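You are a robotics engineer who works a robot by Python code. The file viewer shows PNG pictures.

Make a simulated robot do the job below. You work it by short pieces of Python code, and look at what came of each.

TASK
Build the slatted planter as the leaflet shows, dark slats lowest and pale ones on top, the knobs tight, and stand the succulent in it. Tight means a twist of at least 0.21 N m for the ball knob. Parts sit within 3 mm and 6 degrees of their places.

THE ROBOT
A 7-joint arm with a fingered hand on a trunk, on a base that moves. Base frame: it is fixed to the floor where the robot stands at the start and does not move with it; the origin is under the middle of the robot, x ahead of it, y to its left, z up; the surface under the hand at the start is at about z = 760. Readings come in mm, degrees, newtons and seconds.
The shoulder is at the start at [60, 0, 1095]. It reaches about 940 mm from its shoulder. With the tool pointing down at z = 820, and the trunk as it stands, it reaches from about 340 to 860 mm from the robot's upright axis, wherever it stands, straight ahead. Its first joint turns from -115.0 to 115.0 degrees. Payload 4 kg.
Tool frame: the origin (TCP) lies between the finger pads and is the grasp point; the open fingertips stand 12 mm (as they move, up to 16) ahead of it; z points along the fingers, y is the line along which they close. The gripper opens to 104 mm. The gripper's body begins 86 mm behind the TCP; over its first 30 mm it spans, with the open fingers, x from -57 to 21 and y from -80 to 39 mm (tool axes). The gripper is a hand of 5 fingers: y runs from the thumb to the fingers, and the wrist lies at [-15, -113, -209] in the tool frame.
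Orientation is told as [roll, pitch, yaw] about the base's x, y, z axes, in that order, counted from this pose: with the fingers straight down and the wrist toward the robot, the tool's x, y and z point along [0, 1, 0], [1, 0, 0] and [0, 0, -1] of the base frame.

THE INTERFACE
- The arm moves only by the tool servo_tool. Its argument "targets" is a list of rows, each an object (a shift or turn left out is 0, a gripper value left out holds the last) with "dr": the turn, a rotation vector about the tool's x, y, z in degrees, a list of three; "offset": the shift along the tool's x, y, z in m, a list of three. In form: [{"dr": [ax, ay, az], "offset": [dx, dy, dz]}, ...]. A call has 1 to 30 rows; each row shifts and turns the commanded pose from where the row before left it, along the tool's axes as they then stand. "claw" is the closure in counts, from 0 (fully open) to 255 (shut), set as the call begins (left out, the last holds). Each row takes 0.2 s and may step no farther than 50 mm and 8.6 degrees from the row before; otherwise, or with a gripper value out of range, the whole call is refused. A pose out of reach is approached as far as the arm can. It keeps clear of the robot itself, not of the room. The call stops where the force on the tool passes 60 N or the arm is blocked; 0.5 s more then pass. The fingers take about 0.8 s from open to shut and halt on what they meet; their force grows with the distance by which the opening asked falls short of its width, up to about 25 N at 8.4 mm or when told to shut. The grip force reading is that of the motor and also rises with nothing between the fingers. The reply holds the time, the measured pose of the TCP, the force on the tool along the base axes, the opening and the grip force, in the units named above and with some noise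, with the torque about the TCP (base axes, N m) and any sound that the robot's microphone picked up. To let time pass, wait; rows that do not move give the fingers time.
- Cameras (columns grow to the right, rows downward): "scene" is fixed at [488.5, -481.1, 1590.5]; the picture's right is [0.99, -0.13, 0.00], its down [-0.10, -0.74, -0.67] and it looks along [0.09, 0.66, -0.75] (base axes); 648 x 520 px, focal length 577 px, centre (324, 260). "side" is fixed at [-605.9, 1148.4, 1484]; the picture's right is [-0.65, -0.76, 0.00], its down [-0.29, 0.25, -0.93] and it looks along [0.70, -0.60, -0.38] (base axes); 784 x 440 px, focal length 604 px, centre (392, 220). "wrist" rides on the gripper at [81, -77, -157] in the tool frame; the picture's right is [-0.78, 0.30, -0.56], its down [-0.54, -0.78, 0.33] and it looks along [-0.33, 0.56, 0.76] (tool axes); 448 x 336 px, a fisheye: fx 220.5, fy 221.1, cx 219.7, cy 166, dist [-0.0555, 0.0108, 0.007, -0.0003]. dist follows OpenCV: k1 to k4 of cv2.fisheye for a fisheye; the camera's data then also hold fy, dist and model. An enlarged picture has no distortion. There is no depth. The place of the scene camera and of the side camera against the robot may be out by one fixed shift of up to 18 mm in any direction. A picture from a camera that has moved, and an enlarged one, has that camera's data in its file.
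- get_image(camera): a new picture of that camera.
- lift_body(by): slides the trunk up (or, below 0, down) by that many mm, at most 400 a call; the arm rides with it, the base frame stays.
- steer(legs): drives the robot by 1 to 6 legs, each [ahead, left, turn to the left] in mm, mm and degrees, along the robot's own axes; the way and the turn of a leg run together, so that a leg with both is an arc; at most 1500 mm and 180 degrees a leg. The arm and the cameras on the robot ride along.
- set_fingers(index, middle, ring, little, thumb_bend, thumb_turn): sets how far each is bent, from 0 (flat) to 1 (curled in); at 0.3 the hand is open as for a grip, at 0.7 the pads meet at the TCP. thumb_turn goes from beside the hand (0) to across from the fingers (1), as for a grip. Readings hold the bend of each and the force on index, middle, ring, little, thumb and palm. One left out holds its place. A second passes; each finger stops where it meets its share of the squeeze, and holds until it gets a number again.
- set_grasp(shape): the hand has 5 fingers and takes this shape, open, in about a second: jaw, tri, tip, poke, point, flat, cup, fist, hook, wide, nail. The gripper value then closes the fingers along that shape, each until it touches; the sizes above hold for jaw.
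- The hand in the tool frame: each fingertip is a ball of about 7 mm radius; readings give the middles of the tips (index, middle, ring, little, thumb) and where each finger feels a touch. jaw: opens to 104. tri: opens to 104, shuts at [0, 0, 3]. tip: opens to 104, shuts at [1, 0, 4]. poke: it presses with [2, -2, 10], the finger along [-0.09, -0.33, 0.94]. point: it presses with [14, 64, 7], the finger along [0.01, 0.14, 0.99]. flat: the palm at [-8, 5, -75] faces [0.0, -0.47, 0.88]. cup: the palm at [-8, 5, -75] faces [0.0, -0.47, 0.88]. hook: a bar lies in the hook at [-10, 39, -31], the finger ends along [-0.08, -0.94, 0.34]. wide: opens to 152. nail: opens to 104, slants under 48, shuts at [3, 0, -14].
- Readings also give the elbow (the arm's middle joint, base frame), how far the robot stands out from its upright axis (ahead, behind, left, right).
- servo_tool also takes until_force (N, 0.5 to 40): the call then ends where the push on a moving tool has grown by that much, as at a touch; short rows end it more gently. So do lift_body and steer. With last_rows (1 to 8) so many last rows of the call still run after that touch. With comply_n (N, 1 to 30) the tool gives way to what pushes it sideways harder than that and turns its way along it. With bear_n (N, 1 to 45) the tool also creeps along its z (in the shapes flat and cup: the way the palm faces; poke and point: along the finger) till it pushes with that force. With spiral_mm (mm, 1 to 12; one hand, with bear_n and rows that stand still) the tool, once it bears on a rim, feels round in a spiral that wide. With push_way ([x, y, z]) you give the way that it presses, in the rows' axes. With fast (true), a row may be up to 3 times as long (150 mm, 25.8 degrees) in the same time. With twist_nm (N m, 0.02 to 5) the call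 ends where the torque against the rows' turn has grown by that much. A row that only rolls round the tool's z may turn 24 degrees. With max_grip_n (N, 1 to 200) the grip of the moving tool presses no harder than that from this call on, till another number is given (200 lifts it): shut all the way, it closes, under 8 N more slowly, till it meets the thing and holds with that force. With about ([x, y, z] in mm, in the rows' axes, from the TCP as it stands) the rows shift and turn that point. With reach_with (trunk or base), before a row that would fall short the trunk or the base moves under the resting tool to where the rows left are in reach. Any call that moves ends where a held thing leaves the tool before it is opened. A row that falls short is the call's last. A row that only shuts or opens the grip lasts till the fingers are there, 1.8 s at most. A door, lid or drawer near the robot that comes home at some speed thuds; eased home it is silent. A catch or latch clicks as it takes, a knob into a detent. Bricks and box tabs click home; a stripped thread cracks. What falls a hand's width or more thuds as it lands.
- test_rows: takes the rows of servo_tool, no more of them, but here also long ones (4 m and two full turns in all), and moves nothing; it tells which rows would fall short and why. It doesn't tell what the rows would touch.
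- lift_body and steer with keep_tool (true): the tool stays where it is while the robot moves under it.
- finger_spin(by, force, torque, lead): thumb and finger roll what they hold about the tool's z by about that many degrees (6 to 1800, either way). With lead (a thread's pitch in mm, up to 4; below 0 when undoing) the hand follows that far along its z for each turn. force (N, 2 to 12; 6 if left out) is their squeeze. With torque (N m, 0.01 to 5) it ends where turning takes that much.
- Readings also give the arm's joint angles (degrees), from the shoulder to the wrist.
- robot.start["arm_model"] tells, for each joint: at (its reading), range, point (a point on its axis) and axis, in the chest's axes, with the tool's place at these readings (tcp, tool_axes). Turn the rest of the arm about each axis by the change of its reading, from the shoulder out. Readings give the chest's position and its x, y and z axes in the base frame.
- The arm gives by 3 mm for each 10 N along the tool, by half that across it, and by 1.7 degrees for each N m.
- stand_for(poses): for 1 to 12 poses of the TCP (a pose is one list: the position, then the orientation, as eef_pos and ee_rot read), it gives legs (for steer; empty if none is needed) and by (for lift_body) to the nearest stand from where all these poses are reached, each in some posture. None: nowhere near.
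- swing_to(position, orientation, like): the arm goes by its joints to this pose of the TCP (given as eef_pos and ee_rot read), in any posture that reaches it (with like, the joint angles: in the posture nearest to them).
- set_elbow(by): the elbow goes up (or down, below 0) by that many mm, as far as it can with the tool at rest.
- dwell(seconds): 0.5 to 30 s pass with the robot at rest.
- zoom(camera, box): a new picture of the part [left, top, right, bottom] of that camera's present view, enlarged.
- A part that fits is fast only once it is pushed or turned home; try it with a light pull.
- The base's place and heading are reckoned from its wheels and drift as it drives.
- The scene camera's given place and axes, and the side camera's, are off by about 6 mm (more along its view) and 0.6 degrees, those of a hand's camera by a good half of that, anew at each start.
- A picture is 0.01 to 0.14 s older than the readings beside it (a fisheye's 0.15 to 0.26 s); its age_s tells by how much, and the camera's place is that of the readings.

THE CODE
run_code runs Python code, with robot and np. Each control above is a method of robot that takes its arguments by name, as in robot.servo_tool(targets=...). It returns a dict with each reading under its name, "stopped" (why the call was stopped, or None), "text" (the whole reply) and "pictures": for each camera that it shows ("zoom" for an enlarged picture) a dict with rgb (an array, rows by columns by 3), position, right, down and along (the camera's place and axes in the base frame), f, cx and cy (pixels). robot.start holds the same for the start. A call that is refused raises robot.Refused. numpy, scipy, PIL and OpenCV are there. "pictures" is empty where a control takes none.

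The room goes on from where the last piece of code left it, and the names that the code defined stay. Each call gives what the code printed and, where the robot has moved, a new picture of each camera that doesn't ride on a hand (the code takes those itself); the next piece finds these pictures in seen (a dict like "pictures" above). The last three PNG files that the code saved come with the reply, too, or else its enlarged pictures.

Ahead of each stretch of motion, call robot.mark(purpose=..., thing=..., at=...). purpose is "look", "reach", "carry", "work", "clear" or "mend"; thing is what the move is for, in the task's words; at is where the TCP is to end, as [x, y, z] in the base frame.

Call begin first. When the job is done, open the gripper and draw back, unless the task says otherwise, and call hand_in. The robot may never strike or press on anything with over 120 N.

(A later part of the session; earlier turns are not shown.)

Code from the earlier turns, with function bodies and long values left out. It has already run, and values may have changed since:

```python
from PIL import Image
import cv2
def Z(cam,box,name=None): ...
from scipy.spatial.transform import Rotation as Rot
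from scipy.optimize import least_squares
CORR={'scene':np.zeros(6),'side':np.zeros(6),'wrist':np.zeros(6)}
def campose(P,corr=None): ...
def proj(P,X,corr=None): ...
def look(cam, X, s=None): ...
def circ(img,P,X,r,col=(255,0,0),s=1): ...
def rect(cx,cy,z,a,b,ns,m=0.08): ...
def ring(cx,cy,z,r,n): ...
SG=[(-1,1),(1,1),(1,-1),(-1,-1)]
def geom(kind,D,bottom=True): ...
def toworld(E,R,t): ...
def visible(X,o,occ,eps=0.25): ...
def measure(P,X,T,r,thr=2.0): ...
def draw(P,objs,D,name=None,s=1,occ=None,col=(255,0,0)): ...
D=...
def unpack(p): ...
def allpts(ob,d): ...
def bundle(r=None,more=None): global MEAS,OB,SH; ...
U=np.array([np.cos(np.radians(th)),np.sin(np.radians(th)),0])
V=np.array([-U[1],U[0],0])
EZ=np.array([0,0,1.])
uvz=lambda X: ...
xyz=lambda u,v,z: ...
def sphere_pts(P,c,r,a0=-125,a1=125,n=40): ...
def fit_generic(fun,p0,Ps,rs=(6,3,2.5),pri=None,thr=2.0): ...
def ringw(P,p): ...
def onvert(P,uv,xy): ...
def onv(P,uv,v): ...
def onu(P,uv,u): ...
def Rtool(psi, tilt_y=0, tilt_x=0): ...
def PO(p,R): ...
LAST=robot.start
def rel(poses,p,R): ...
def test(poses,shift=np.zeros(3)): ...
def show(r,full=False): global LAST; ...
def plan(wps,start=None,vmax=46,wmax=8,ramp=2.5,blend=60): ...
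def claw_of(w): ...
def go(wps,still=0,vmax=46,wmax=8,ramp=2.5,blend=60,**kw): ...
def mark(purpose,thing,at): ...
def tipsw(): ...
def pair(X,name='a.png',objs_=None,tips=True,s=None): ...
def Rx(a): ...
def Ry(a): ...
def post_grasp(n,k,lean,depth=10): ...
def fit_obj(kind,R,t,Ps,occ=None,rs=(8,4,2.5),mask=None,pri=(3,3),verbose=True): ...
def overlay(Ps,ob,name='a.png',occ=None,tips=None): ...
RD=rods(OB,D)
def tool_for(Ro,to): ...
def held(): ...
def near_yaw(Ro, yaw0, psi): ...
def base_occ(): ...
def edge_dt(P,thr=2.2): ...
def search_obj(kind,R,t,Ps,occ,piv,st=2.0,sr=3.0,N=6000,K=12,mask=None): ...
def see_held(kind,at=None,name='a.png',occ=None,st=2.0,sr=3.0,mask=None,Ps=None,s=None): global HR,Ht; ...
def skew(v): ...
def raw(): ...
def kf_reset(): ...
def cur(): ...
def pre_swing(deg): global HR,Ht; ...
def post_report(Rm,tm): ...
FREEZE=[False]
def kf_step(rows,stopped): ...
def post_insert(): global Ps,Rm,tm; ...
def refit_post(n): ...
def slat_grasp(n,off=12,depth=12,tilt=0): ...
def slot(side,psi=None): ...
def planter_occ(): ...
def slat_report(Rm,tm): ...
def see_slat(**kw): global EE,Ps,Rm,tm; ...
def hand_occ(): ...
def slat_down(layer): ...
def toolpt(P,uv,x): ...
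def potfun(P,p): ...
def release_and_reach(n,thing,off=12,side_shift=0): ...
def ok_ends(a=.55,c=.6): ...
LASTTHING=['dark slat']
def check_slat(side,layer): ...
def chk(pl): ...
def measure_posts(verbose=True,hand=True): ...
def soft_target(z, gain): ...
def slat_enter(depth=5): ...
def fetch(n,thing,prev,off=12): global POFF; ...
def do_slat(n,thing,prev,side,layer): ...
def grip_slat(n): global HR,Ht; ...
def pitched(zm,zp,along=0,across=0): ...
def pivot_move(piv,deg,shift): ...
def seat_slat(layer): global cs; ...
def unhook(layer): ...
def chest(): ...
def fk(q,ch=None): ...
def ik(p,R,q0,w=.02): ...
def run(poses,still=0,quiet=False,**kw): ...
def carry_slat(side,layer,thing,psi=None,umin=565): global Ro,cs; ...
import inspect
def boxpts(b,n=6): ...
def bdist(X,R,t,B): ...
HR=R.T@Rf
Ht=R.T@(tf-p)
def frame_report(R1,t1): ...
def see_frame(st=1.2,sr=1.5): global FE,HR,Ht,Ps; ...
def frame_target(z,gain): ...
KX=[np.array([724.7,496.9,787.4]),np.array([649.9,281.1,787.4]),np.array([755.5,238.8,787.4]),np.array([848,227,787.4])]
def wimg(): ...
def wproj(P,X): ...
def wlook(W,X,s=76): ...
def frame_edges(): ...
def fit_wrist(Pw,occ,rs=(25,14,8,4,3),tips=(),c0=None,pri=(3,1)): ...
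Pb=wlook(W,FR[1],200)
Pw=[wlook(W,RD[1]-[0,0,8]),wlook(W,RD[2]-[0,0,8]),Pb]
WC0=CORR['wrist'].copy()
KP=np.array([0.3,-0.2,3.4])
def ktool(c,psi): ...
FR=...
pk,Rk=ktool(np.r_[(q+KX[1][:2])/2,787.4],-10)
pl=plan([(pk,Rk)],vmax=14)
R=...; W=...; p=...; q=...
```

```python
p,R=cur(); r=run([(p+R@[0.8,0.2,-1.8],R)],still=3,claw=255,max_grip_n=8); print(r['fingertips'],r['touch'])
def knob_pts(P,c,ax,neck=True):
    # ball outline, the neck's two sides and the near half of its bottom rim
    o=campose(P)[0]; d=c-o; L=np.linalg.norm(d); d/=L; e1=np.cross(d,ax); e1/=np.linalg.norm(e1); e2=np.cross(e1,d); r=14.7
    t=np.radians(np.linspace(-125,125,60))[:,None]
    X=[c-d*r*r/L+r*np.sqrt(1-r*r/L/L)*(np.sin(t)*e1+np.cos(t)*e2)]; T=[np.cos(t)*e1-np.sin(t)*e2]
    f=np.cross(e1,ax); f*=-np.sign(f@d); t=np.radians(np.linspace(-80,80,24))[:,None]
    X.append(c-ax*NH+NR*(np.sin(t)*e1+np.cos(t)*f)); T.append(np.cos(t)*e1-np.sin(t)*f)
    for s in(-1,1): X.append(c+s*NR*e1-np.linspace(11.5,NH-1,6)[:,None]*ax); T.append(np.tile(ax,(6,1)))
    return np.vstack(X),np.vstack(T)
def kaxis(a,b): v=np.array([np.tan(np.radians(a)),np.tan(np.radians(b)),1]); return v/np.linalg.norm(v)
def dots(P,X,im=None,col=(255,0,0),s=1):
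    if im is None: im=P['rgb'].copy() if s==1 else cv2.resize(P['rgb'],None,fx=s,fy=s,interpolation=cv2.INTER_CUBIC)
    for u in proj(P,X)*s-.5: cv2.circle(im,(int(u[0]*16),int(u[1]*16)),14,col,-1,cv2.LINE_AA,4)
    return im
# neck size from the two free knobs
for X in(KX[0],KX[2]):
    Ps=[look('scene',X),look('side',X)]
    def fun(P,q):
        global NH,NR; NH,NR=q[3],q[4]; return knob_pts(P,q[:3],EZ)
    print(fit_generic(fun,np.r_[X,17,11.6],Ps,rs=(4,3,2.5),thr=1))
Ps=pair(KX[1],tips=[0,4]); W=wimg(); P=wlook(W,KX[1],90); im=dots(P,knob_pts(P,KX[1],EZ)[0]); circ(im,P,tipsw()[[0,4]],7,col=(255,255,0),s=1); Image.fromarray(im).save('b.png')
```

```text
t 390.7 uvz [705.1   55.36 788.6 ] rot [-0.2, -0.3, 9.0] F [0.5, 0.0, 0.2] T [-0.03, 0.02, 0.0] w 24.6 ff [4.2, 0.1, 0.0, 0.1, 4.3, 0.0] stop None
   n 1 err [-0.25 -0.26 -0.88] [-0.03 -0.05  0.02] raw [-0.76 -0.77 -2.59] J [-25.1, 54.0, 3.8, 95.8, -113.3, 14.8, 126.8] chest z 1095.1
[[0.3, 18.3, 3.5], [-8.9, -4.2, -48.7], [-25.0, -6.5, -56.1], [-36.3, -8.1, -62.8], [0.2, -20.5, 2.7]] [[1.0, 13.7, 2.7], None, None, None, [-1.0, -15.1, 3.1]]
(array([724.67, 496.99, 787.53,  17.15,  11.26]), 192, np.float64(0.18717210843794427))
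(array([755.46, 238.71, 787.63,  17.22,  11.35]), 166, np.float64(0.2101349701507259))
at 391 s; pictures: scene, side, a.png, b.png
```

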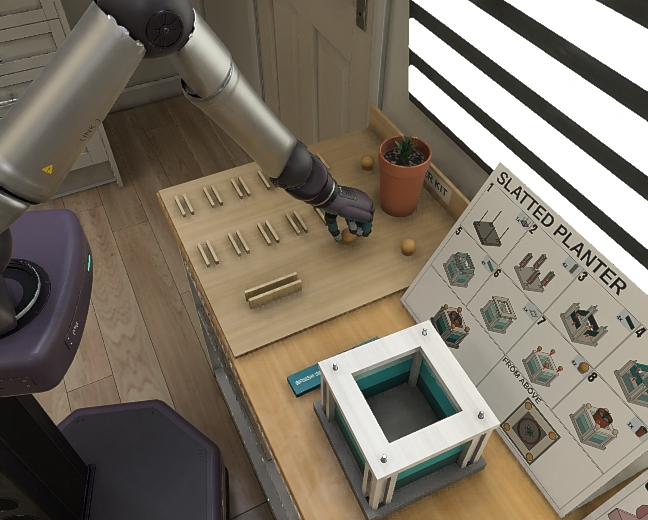

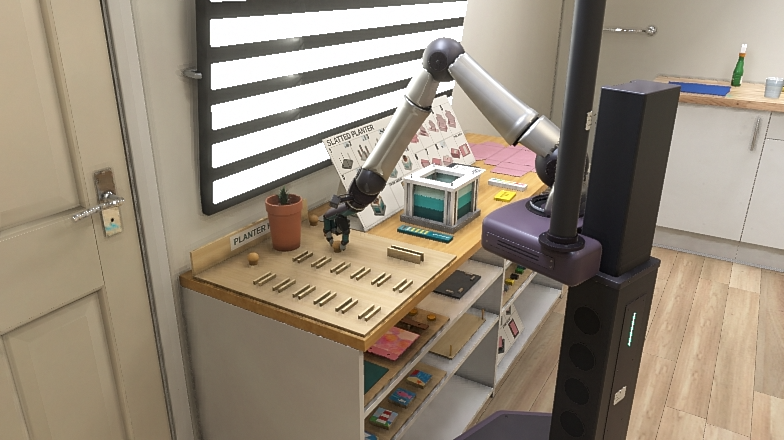

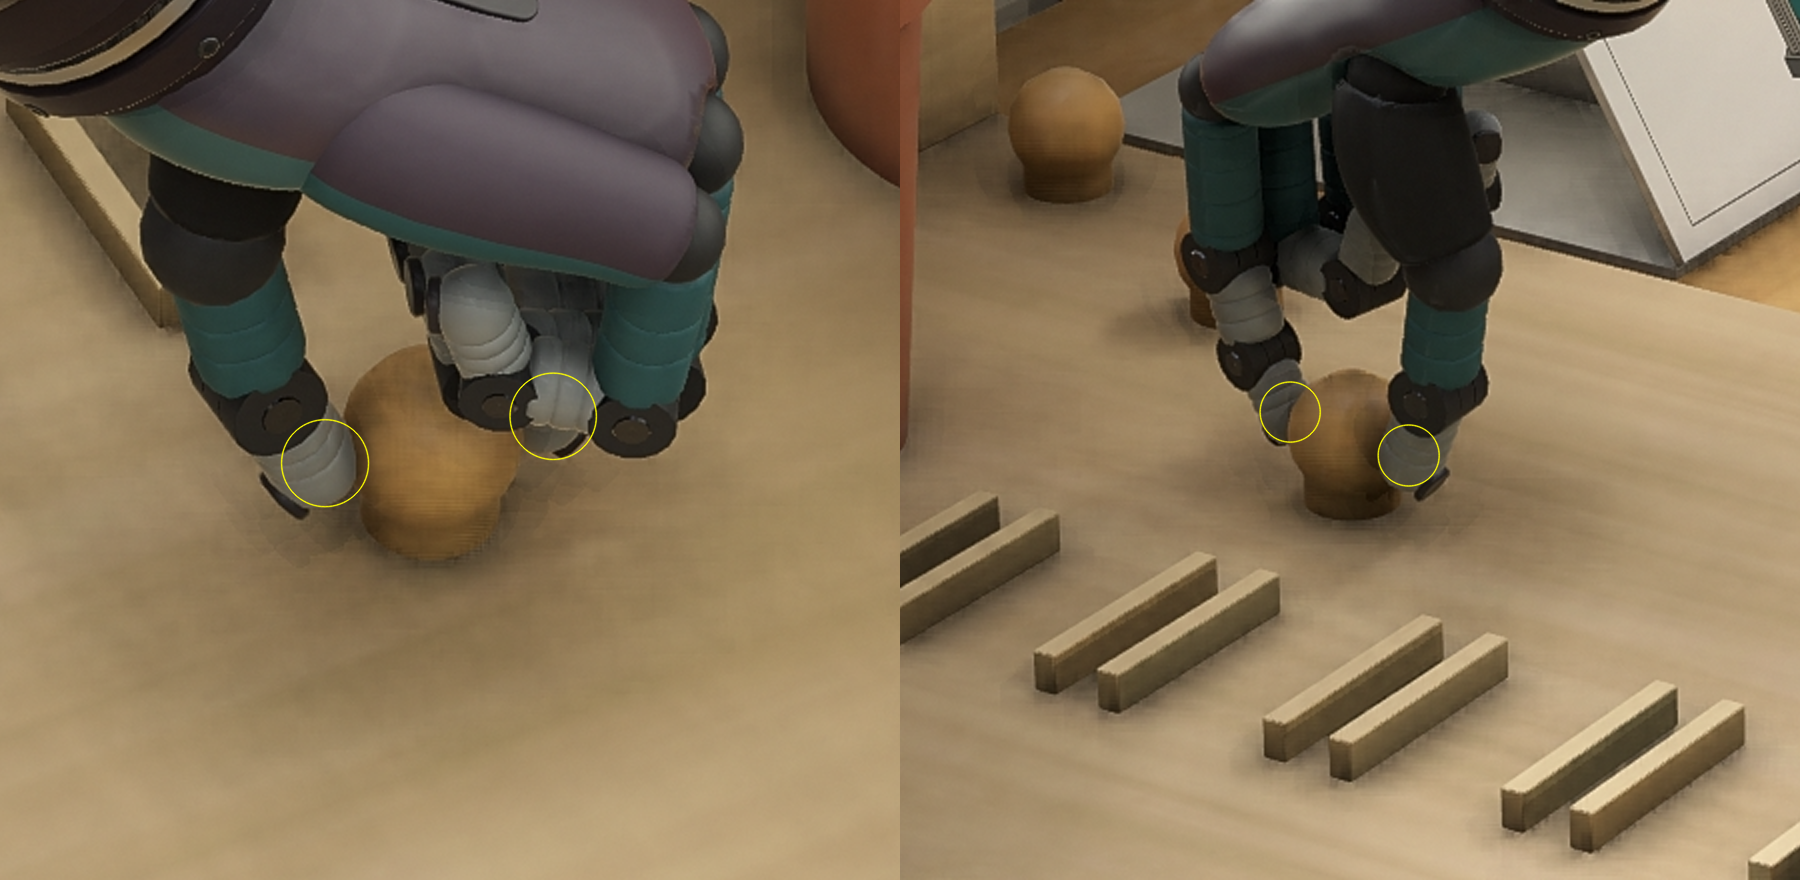

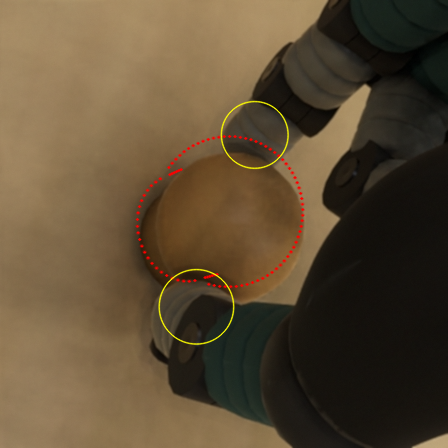

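```python
NH,NR=17.2,11.3
def tip_occ():
    p,R=cur()
    B=np.array([[-56,-55,-130,22,38,-70],[-52,-14,-70,0,42,-22],[-9,17,-70,12,44,-10],[-8,14.5,-12,9,32,11],[-11,-44,-70,11,-20,-10],[-9,-32,-12,9,-15,11],[-15,-62,-110,15,-18,-42],[-55,-150,-250,28,-30,-120]],float)
    return [(R,p,B)]
def see_knob(i,name='a.png',c0=None,ax0=None,rs=(10,6,4,3),use_scene=True):
    global HR,Ht,KE,KC,KA,Ps
    Ro_,c=held(); c=c if c0 is None else np.array(c0); ax=Ro_[:,2] if ax0 is None else ax0; p,R=cur(); oc=tip_occ()
    W=wimg(); CORR['wrist']=WC0.copy()
    kb=[(np.eye(3),c,np.array([[-16,-16,-19,16,16,16.]]))]+[(np.eye(3),k,np.array([[-16,-16,-19,16,16,16.]])) for k in KDONE.values()]
    Pb=wlook(W,(FR[1]+RD[i])/2,230); Pk=wlook(W,c-[0,0,22],90)
    fit_wrist([Pb],oc+kb,rs=(8,4),c0=WC0,pri=(2,.3)); fit_wrist([Pb,Pk],oc+kb,rs=(5,3),c0=WC0,pri=(2,.3))
    Ps=[look('side',c-[0,0,8]),Pk]+([look('scene',c-[0,0,8])] if use_scene else [])
    q0=np.r_[c,np.degrees(np.arctan(ax[:2]/ax[2]))]; q=q0.copy()
    for r in rs:
        ms=[]
        for P in Ps:
            X,T=knob_pts(P,q[:3],kaxis(*q[3:])); o=campose(P)[0]; v=visible(X,o,oc+[(*FR,geom('frame',D)[1])])
            d=X-o; d/=np.linalg.norm(d,axis=1)[:,None]; miss=np.linalg.norm(np.cross(q[:3]-o,d),axis=1); v[60:]&=miss[60:]>15.4
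            nk=np.abs(np.linspace(-125,125,60))>(118 if P['cam']=='side' else 125); v[:60]&=~nk
            rr=r*(.55 if P['cam']=='side' else 1); rr=max(rr,2.5); v=np.nonzero(v)[0]
            if len(v)<3: continue
            u,n,ok,w=measure(P,X[v],T[v],rr,1.2); ms.append((P,v[ok],u[ok],n[ok],w[ok]))
        res=lambda q:np.concatenate([((proj(P,knob_pts(P,q[:3],kaxis(*q[3:]))[0][v])-u)*n).sum(1)*w/.7 for P,v,u,n,w in ms]+[(q-q0)/[2,2,2,4,4]])
        s=least_squares(res,q,loss='cauchy',f_scale=max(1,r/4)); q=s.x
    KC,KA=q[:3],kaxis(*q[3:]); dR=Rot.align_vectors([KA],[Ro_[:,2]])[0].as_matrix(); HR,Ht=R.T@dR@Ro_,R.T@(KC-p)
    KE=KC-KA*NH-RD[i]
    print('knob n',[len(m[1]) for m in ms],'med',round(np.median(np.abs(s.fun))*.7,2),'sd',np.sqrt(np.diag(np.linalg.inv(s.jac.T@s.jac))),'| in tool',Ht,'| MOUTH-ROD',KE,'TILT',q[3:])
    ims=[]
    for P in Ps:
        X=[knob_pts(P,KC,KA)[0][m[1]] for m in ms if m[0] is P]; s_=2 if P['cam']!='side' else 4
        im=dots(P,X[0] if X else KC[None],s=s_); E=ring(*RD[i],2.0,12)[:,:3]; dots(P,E,im,(0,0,255),s_)
        u=(proj(P,KC-[0,0,12])[0]*s_).astype(int); im=np.pad(im,((300,300),(300,300),(0,0))); ims.append(im[u[1]:u[1]+600,u[0]:u[0]+600])
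    if name: Image.fromarray(np.hstack(ims)).save(name)
KDONE={}
p,R=cur(); HR=R.T@np.eye(3); Ht=np.array([0,-1.0,2.5])
def knob_goal(i,z,psi):
    Rn=Rtool(psi); Rn=Rot.align_vectors([EZ],[(Rn@HR)[:,2]])[0].as_matrix()@Rn; return RD[i]+[0,0,NH+z]-Rn@Ht,Rn
pg,Rg=knob_goal(0,9,0); mark('carry','ball knob',knob_goal(0,-2,0)[0])
pl=plan([(p+[0,0,90],R,50),(pg+[0,0,38]+V*70+U*25,Rg,60),(pg,Rg)])
q=np.array(LAST['joint angles'])
for a,b in pl: q,e=ik(a,b,q); print(uvz(a).round(0),q.round(0))
print(chk(pl))
```

```text
[706.  56. 799.] [ -27.   53.    2.   96. -109.   13.  123.]
[706.  56. 825.] [-27.  49.   1.  97. -97.  12. 112.]
[702.  50. 866.] [-22.  44.   8.  98. -84.  16.  95.]
[682.  22. 894.] [-16.  38.  10. 103. -80.  14.  87.]
[658. -13. 909.] [-11.  33.  10. 109. -80.   9.  82.]
[634. -47. 924.] [  0.  29.  16. 113. -76.   7.  72.]
[610. -82. 939.] [ 18.  27.  31. 116. -68.   8.  56.]
[ 586. -117.  953.] [ 40.  28.  48. 118. -61.  11.  39.]
[ 562. -152.  967.] [ 59.  32.  64. 119. -56.  16.  24.]
[ 539. -190.  972.] [ 72.  38.  72. 119. -53.  20.  12.]
[ 523. -226.  960.] [ 77.  43.  73. 117. -54.  22.   6.]
[ 516. -248.  948.] [ 79.  47.  72. 116. -55.  22.   2.]
[ 513. -255.  944.] [ 80.  48.  72. 116. -55.  23.   1.]
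True
at 391 s; pictures: scene, side
```

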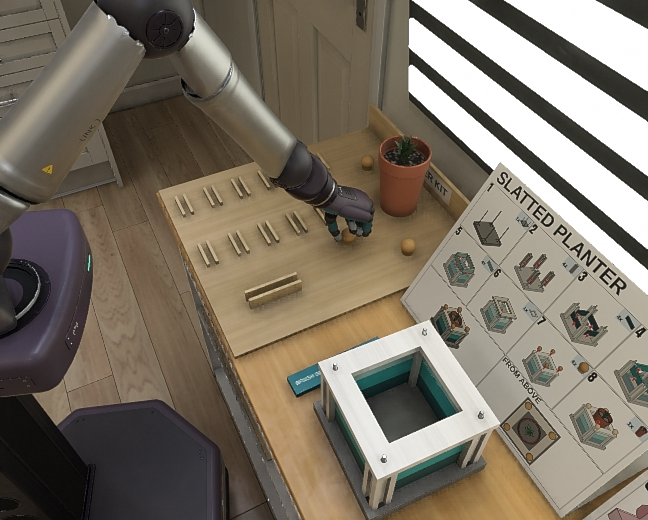

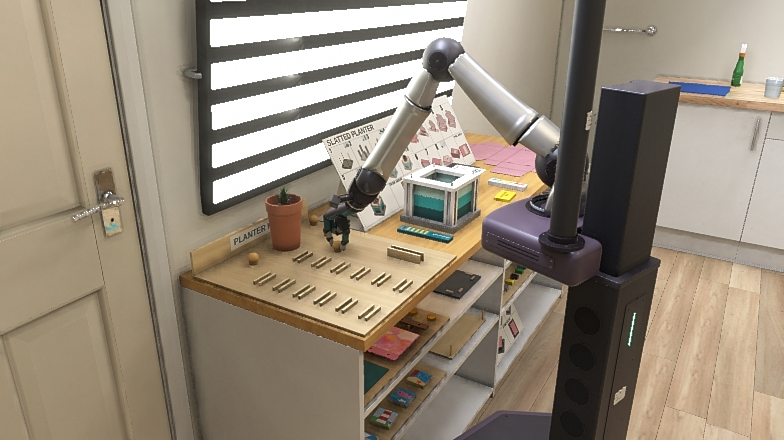

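```python
pg,Rg=knob_goal(0,9,-70); mark('carry','ball knob',knob_goal(0,-2,-70)[0])
pl=plan([(p+[0,0,80],Rtool(-22),50),(pg+[0,0,30]+V*80+U*45,Rtool(-66),60),(pg,Rg)])
q=np.array(LAST['joint angles'])
for a,b in pl: q,e=ik(a,b,q); print(uvz(a).round(0),q.round(0))
if chk(pl):
    r=run(pl); print(r['fingertips'],r['touch']); FREEZE[0]=True; see_knob(0,rs=(16,10,6,4,3))
```

```text
[706.  56. 799.] [ -27.   53.    2.   95. -106.   14.  122.]
[706.  56. 824.] [-26.  50.   5.  96. -92.  18. 110.]
[700.  47. 863.] [-23.  45.   9.  97. -80.  25. 102.]
[682.  18. 887.] [-21.  40.   9. 101. -75.  28. 102.]
[660. -17. 903.] [-19.  36.   8. 105. -73.  30. 104.]
[637. -51. 918.] [-17.  32.   8. 108. -70.  32. 104.]
[615. -86. 934.] [-14.  28.   7. 111. -66.  33. 104.]
[ 593. -121.  949.] [-11.  24.   6. 113. -63.  35. 103.]
[ 570. -156.  962.] [ -8.  21.   4. 114. -59.  37. 102.]
[ 548. -194.  965.] [ -4.  20.   2. 116. -59.  36. 101.]
[ 528. -228.  955.] [ -1.  20.  -1. 117. -62.  31. 101.]
[ 516. -249.  947.] [  1.  21.  -3. 118. -64.  29. 102.]
[ 512. -256.  944.] [  1.  22.  -4. 118. -64.  28. 102.]
t 394.3 uvz [ 507.46 -257.99  942.6 ] rot [-0.3, 0.3, -51.4] F [0.7, -0.7, 0.3] T [0.02, 0.0, -0.01] w 23.8 ff [7.2, 0.1, 0.1, 0.0, 7.3, 0.1] stop None
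   n 13 err [-2.18 -1.55 -1.06] [ 0.14  0.14 -0.14] raw [-4.06 -3.18 -1.61] J [-5.3, 21.8, -12.3, 118.7, -59.4, 24.8, 98.0] chest z 1095.5
[[0.3, 18.3, 3.5], [-8.1, -1.5, -58.2], [-24.5, -5.4, -66.5], [-36.5, -5.6, -70.3], [-0.1, -20.2, 3.0]] [[1.7, 14.8, 3.9], None, None, None, [-1.4, -14.8, 3.2]]
wrist fit [  3.55  -3.02 -10.36   0.57   0.08  -0.16] n [565] med 0.29 sd [0.61 0.24 0.46 0.09 0.11 0.06]
wrist fit [  2.32  -3.43 -10.84   0.57   0.32  -0.2 ] n [565, 98] med 0.33 sd [0.46 0.22 0.27 0.07 0.09 0.04]
knob n [55, 39] med 0.3 sd [0.06 0.1  0.1  0.48 0.55] | in tool [-2.15 -2.58  1.72] | MOUTH-ROD [-4.63 -2.41  8.75] TILT [-0.76  2.52]
at 394 s; pictures: scene, side, a.png
```

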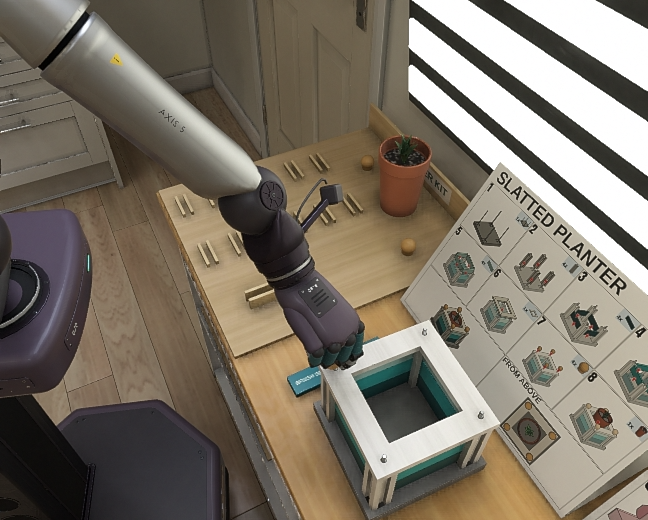

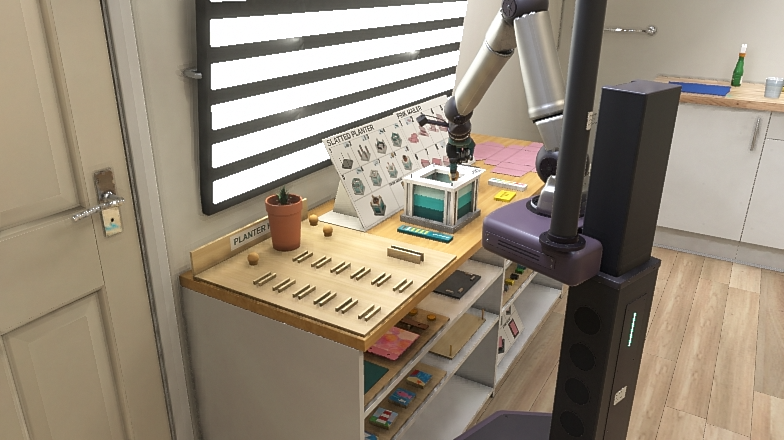

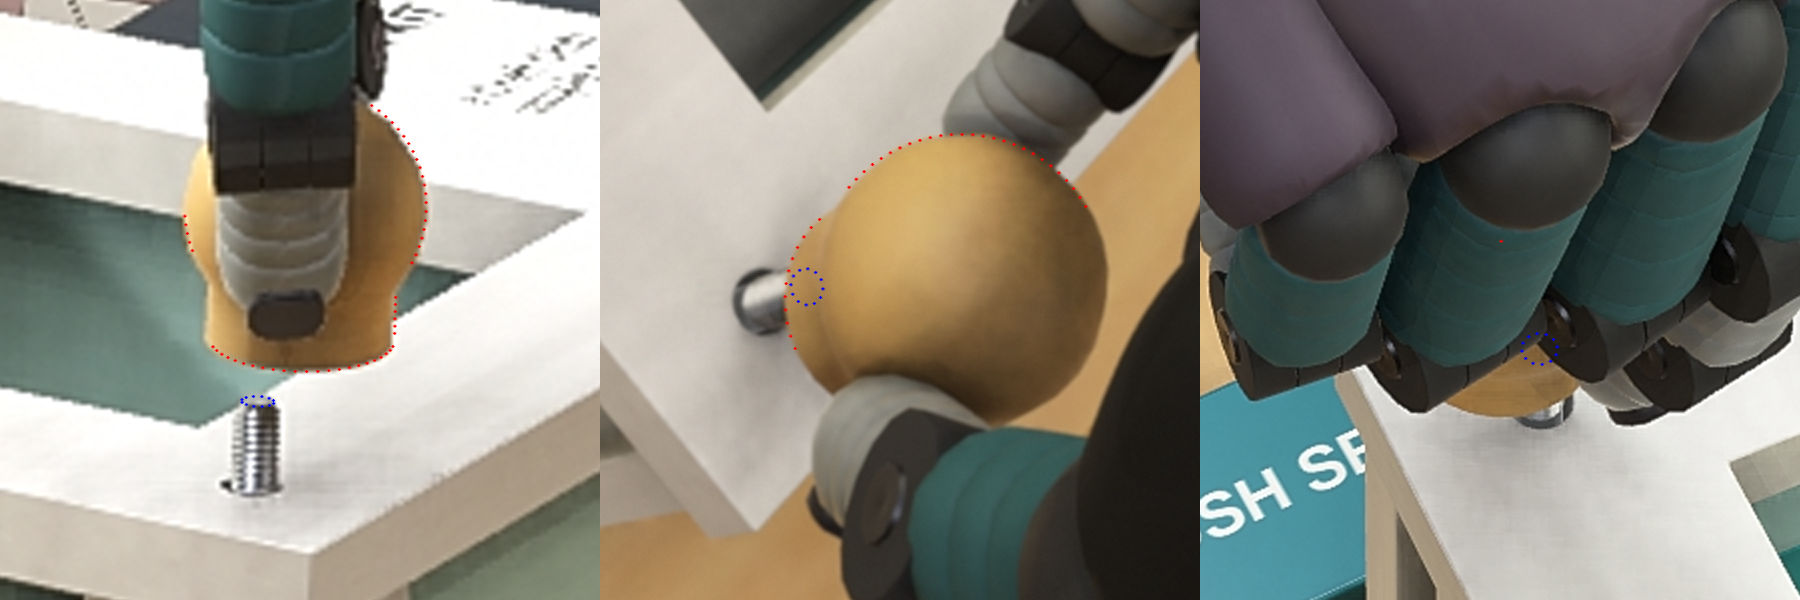

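```python
def woodmask(P,X,c,ax):
    uv=proj(P,X); cen=np.where((np.arange(len(X))<60)[:,None],proj(P,c),proj(P,c-ax*(NH-3))); d=cen-uv; d/=np.linalg.norm(d,axis=1)[:,None]+1e-9
    H,W_=P['rgb'].shape[:2]; ok=np.ones(len(X),bool)
    for k in((3,5) if P['cam']=='side' else (4,8)):
        u=(uv+d*k).astype(int); col=P['rgb'][u[:,1].clip(0,H-1),u[:,0].clip(0,W_-1)].astype(float)
        ok&=(col[:,0]>1.45*col[:,2]+4)&(col[:,0]>1.1*col[:,1])&(col[:,1]>1.1*col[:,2])
    return ok
src=inspect.getsource(see_knob)
src=src.replace("v=visible(X,o,oc+[(*FR,geom('frame',D)[1])])","v=visible(X,o,oc+[(*FR,geom('frame',D)[1])]) if r>4.5 else woodmask(P,X,q[:3],kaxis(*q[3:]))")
import linecache
def redefine(src,name):
    fn='<%s>'%name; linecache.cache[fn]=(len(src),None,src.splitlines(True),fn); exec(compile(src,fn,'exec'),globals())
redefine(src,'see_knob')
see_knob(0,rs=(6,4,3,3))
```

```text
wrist fit [  3.57  -3.03 -10.33   0.57   0.08  -0.16] n [565] med 0.29 sd [0.61 0.24 0.46 0.09 0.11 0.06]
wrist fit [  2.25  -3.42 -10.94   0.59   0.33  -0.21] n [563, 92] med 0.34 sd [0.46 0.22 0.28 0.07 0.09 0.04]
knob n [67, 70, 13] med 0.31 sd [0.04 0.06 0.05 0.35 0.35] | in tool [-2.22 -2.55  1.68] | MOUTH-ROD [-4.59 -2.36  8.79] TILT [-0.97  2.13]
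at 394 s; pictures: a.png
```

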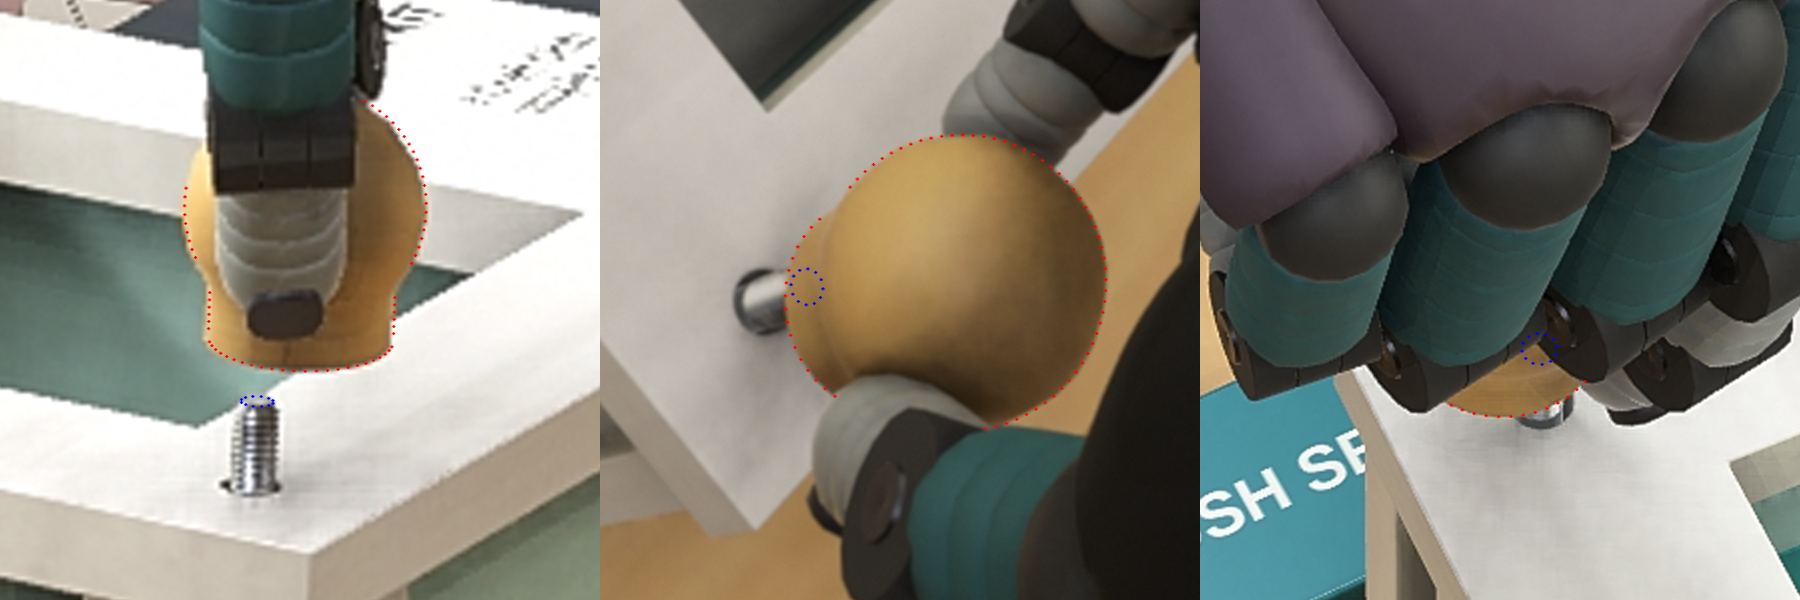

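```python
def knob_target(i,z,gain=1.0,tg=0.0):
    p,R=cur(); Ro_,c=held(); ax=Ro_[:,2]; dR=Rot.from_rotvec(Rot.align_vectors([EZ],[ax])[0].as_rotvec()*tg).as_matrix()
    m=c-ax*NH; e=m-RD[i]; e[2]=0; m2=RD[i]+(1-gain)*e+[0,0,z]
    return m2+dR@(p-m),dR@R
go([knob_target(0,2.2,.9,.6)],vmax=4.5,wmax=1); see_knob(0,rs=(8,4,3,3))
```

```text
t 395.6 uvz [ 514.82 -255.33  937.5 ] rot [0.1, 1.5, -51.4] F [0.3, 0.5, 0.3] T [0.01, 0.01, -0.01] w 23.8 ff [7.2, 0.0, 0.1, 0.0, 7.3, 0.0] stop None
   n 5 err [0. 0. 0.] [ 0. -0. -0.] raw [-0.1   1.56  0.97] J [-4.2, 23.1, -11.0, 117.3, -56.9, 24.7, 96.0] chest z 1095.5
wrist fit [ 4.35 -2.63 -9.46  0.08 -0.48 -0.04] n [528] med 0.22 sd [0.65 0.22 0.59 0.1  0.12 0.06]
wrist fit [  2.06  -3.05 -11.52   0.29  -0.06  -0.19] n [524, 74] med 0.35 sd [0.47 0.22 0.26 0.07 0.1  0.05]
knob n [68, 68, 10] med 0.5 sd [0.03 0.08 0.1  0.46 0.38] | in tool [ 1.1  -2.81  0.07] | MOUTH-ROD [1.76 2.28 3.83] TILT [ 0.38 -0.06]
at 396 s; pictures: scene, side, a.png
```

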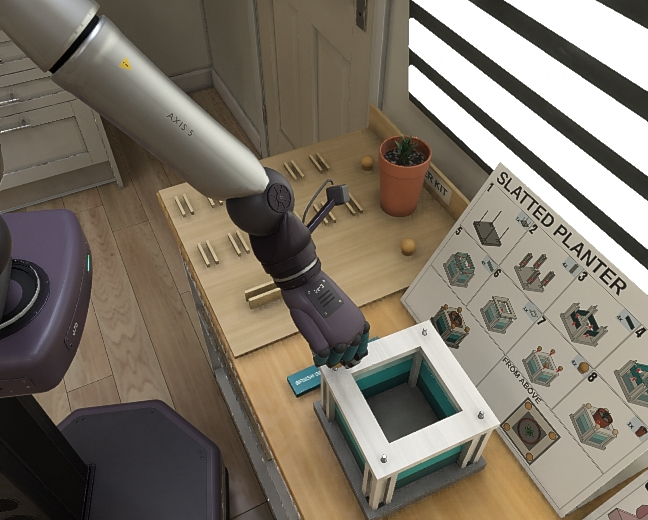

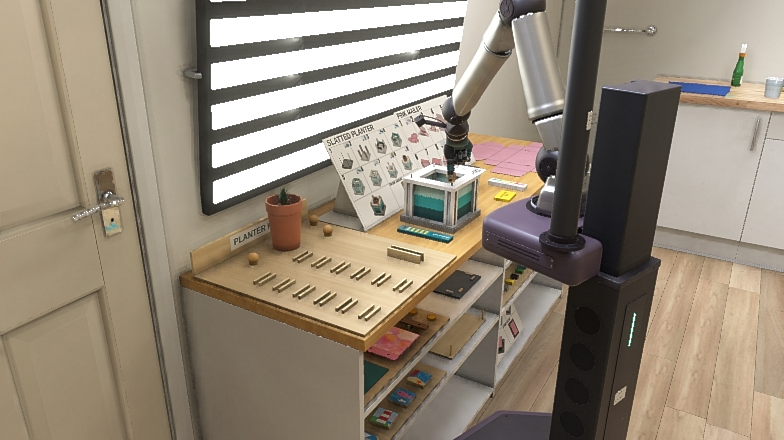

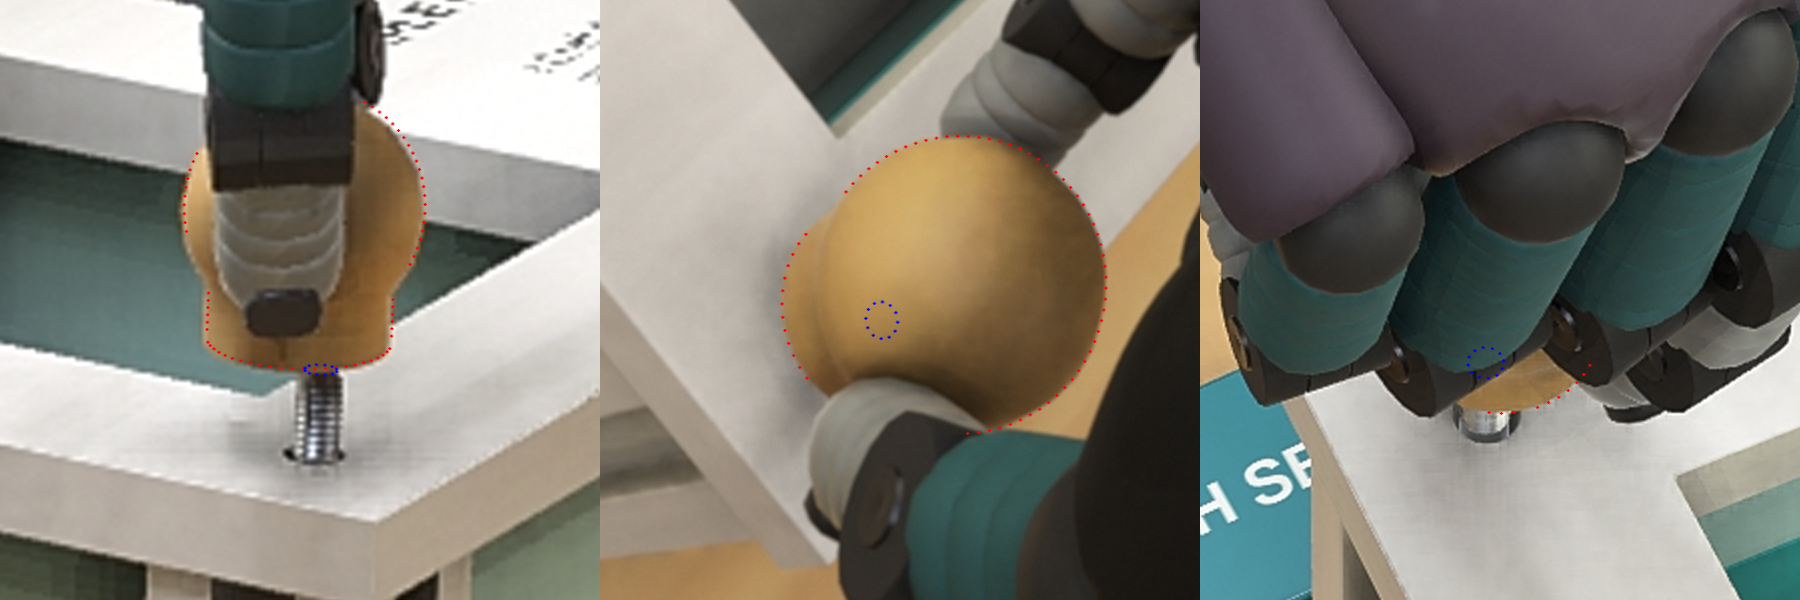

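```python
go([knob_target(0,1.8,.75,0)],vmax=2.5,wmax=1); see_knob(0,rs=(8,4,3,3))
```

```text
t 396.7 uvz [ 512.93 -258.06  934.6 ] rot [0.1, 1.5, -51.4] F [0.4, -0.4, -0.5] T [0.0, -0.02, 0.0] w 23.8 ff [7.3, 0.1, 0.0, 0.0, 7.3, 0.0] stop None
   n 4 err [0. 0. 0.] [ 0.  0. -0.] raw [0.32 0.08 0.1 ] J [-4.1, 23.3, -11.5, 117.5, -57.5, 23.9, 96.2] chest z 1095.5
wrist fit [ 5.07 -3.75 -9.37  0.28 -0.14  0.  ] n [533] med 0.22 sd [0.62 0.22 0.6  0.1  0.12 0.06]
wrist fit [  3.05  -4.19 -11.06   0.44   0.23  -0.11] n [529, 86] med 0.34 sd [0.47 0.21 0.26 0.07 0.1  0.05]
knob n [68, 70, 8] med 0.34 sd [0.04 0.09 0.1  0.43 0.41] | in tool [ 0.38 -2.65  0.52] | MOUTH-ROD [ 0.29 -0.07  1.35] TILT [-0.69  0.19]
at 397 s; pictures: scene, side, a.png
```

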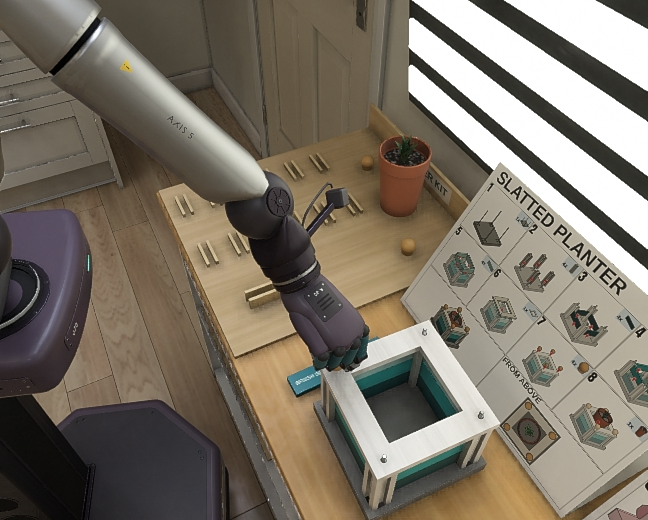

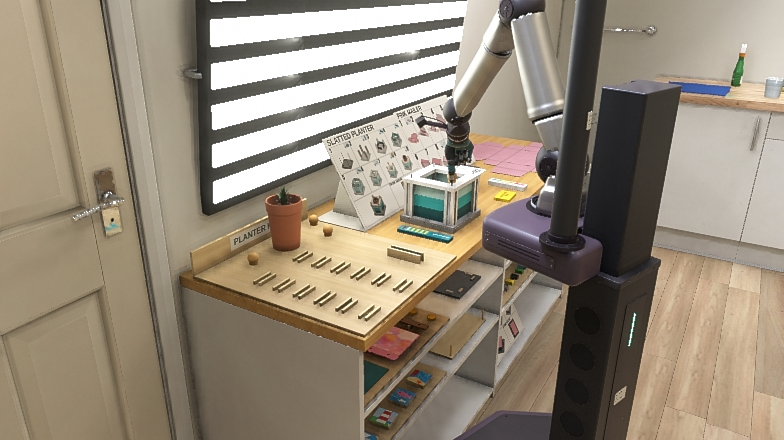

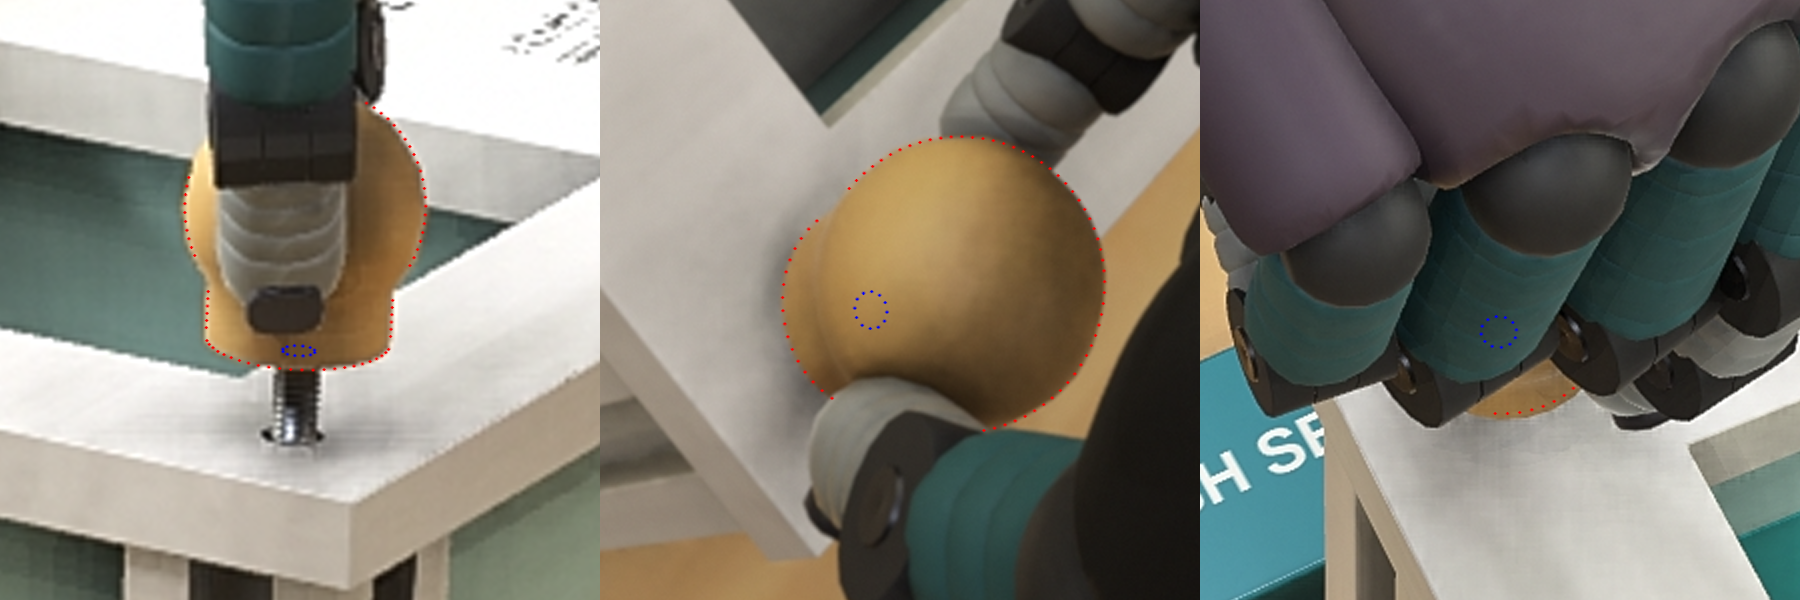

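```python
r=run([knob_target(0,z,.5) for z in(0,-1.3,-2.6,-3.9,-5.2,-6.5,-8)],until_force=2.5); see_knob(0,rs=(10,6,4,3,3))
```

```text
t 398.5 uvz [ 513.47 -257.4   926.9 ] rot [0.1, 1.6, -51.3] F [-0.7, 1.1, 1.1] T [-0.03, 0.02, 0.01] w 23.8 ff [6.4, 0.0, 0.1, 0.1, 8.0, 0.0] stop None
   n 7 err [0. 0. 0.] [0. 0. 0.] raw [0.76 0.84 1.74] J [-5.0, 24.7, -12.6, 117.7, -59.2, 22.7, 98.6] chest z 1095.5
wrist fit [ 6.18 -3.34 -9.47  0.24 -0.27  0.03] n [521] med 0.18 sd [0.58 0.2  0.54 0.09 0.11 0.06]
wrist fit [ 7.09 -3.14 -8.57  0.15 -0.43  0.11] n [519, 69] med 0.18 sd [0.53 0.17 0.35 0.06 0.1  0.05]
knob n [58, 70] med 0.51 sd [0.04 0.11 0.14 0.52 0.49] | in tool [1.12 0.12 2.06] | MOUTH-ROD [ 1.9  -1.28 -9.61] TILT [ 1.1 -1.2]
at 399 s; pictures: scene, side, a.png
```

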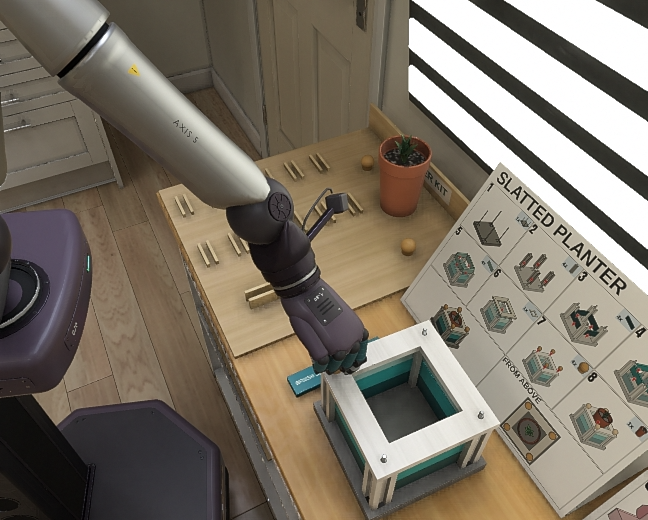

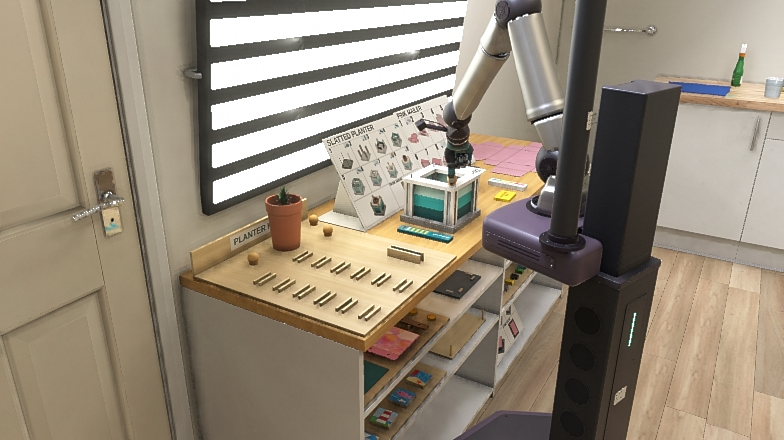

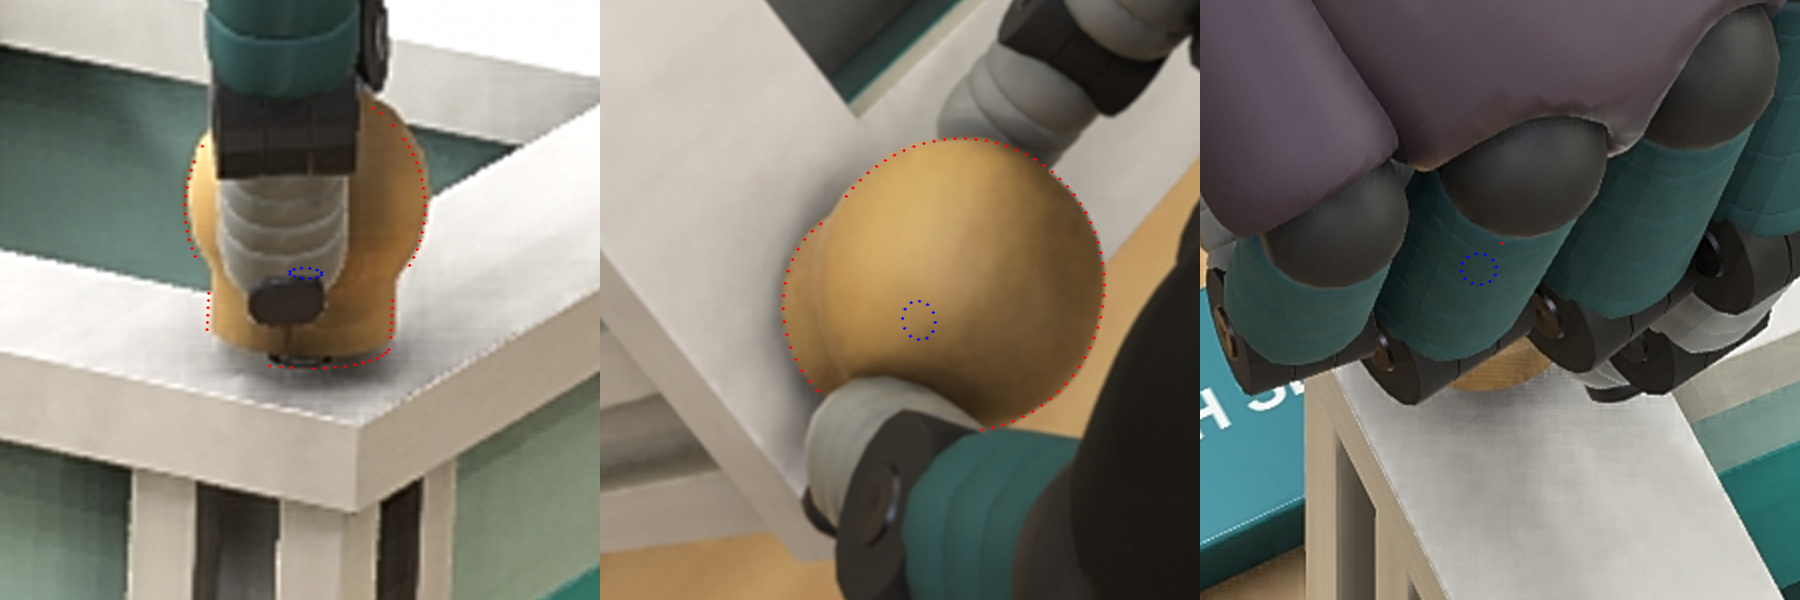

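```python
def knob_h(i,z0=None,name='a.png',verbose=True):
    # gap between the neck's bottom and the frame, knob taken as on the rod's axis
    zt=FR[1][2]+D['fT']/2; P=look('side',RD[i]+[0,0,5]); P2=look('scene',RD[i]+[0,0,5]); best=None
    for g in(np.arange(-1,13,.5) if z0 is None else np.arange(z0-2,z0+2.1,.5)):
        c=np.r_[RD[i][:2],zt+NH+g]; X,T=knob_pts(P,c,EZ); m=woodmask(P,X,c,EZ); u,n,ok,w=measure(P,X,T,2.5,1.2)
        d=np.abs(((proj(P,X)-u)*n).sum(1)); sc=(np.exp(-d**2/1.5)*w*ok*m*(np.abs(n[:,1])+.2)).sum()
        if best is None or sc>best[0]: best=(sc,g)
    q=np.array([0,0,best[1],0,0.]); q0=q.copy(); cen=lambda q:np.r_[RD[i][:2],zt+NH]+q[:3]
    for r in(3,2.5):
        ms=[]
        for Q_ in(P,P2):
            X,T=knob_pts(Q_,cen(q),kaxis(*q[3:])); v=woodmask(Q_,X,cen(q),kaxis(*q[3:])); o=campose(Q_)[0]; d=X-o; d/=np.linalg.norm(d,axis=1)[:,None]
            v[60:]&=np.linalg.norm(np.cross(cen(q)-o,d),axis=1)[60:]>15.4; v[:60]&=np.abs(np.linspace(-125,125,60))<118; v=np.nonzero(v)[0]
            if len(v)<3: continue
            u,n,ok,w=measure(Q_,X[v],T[v],r,1.2); ms.append((Q_,v[ok],u[ok],n[ok],w[ok]))
        res=lambda q:np.concatenate([((proj(Q_,knob_pts(Q_,cen(q),kaxis(*q[3:]))[0][v])-u)*n).sum(1)*w/.7 for Q_,v,u,n,w in ms]+[(q-q0)/[.3,.3,3,1.5,1.5]])
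        s=least_squares(res,q,loss='cauchy'); q=s.x
    if verbose: print('knob','ABCD'[i],'xy',q[:2],'GAP',round(q[2],2),'tilt',q[3:],'n',[len(m[1]) for m in ms],'med',round(np.median(np.abs(s.fun))*.7,2))
    ims=[]
    for Q_,s_ in((P,4),(P2,2)):
        X=[knob_pts(Q_,cen(q),kaxis(*q[3:]))[0][m[1]] for m in ms if m[0] is Q_]; im=dots(Q_,X[0] if X else cen(q)[None],s=s_)
        u=(proj(Q_,cen(q)-[0,0,5])[0]*s_).astype(int); im=np.pad(im,((250,250),(250,250),(0,0))); ims.append(im[u[1]:u[1]+500,u[0]:u[0]+500])
    if name: Image.fromarray(np.hstack(ims)).save(name)
    return q[2],cen(q),np.hstack(ims)
g,c,_=knob_h(0); p,R=raw(); print('ball in tool (raw)',R.T@(c-p))
```

```text
knob A xy [0.14 0.01] GAP 3.95 tilt [0.03 0.3 ] n [68, 8] med 0.15
ball in tool (raw) [-0.6  -2.31  1.38]
at 399 s; pictures: a.png
```

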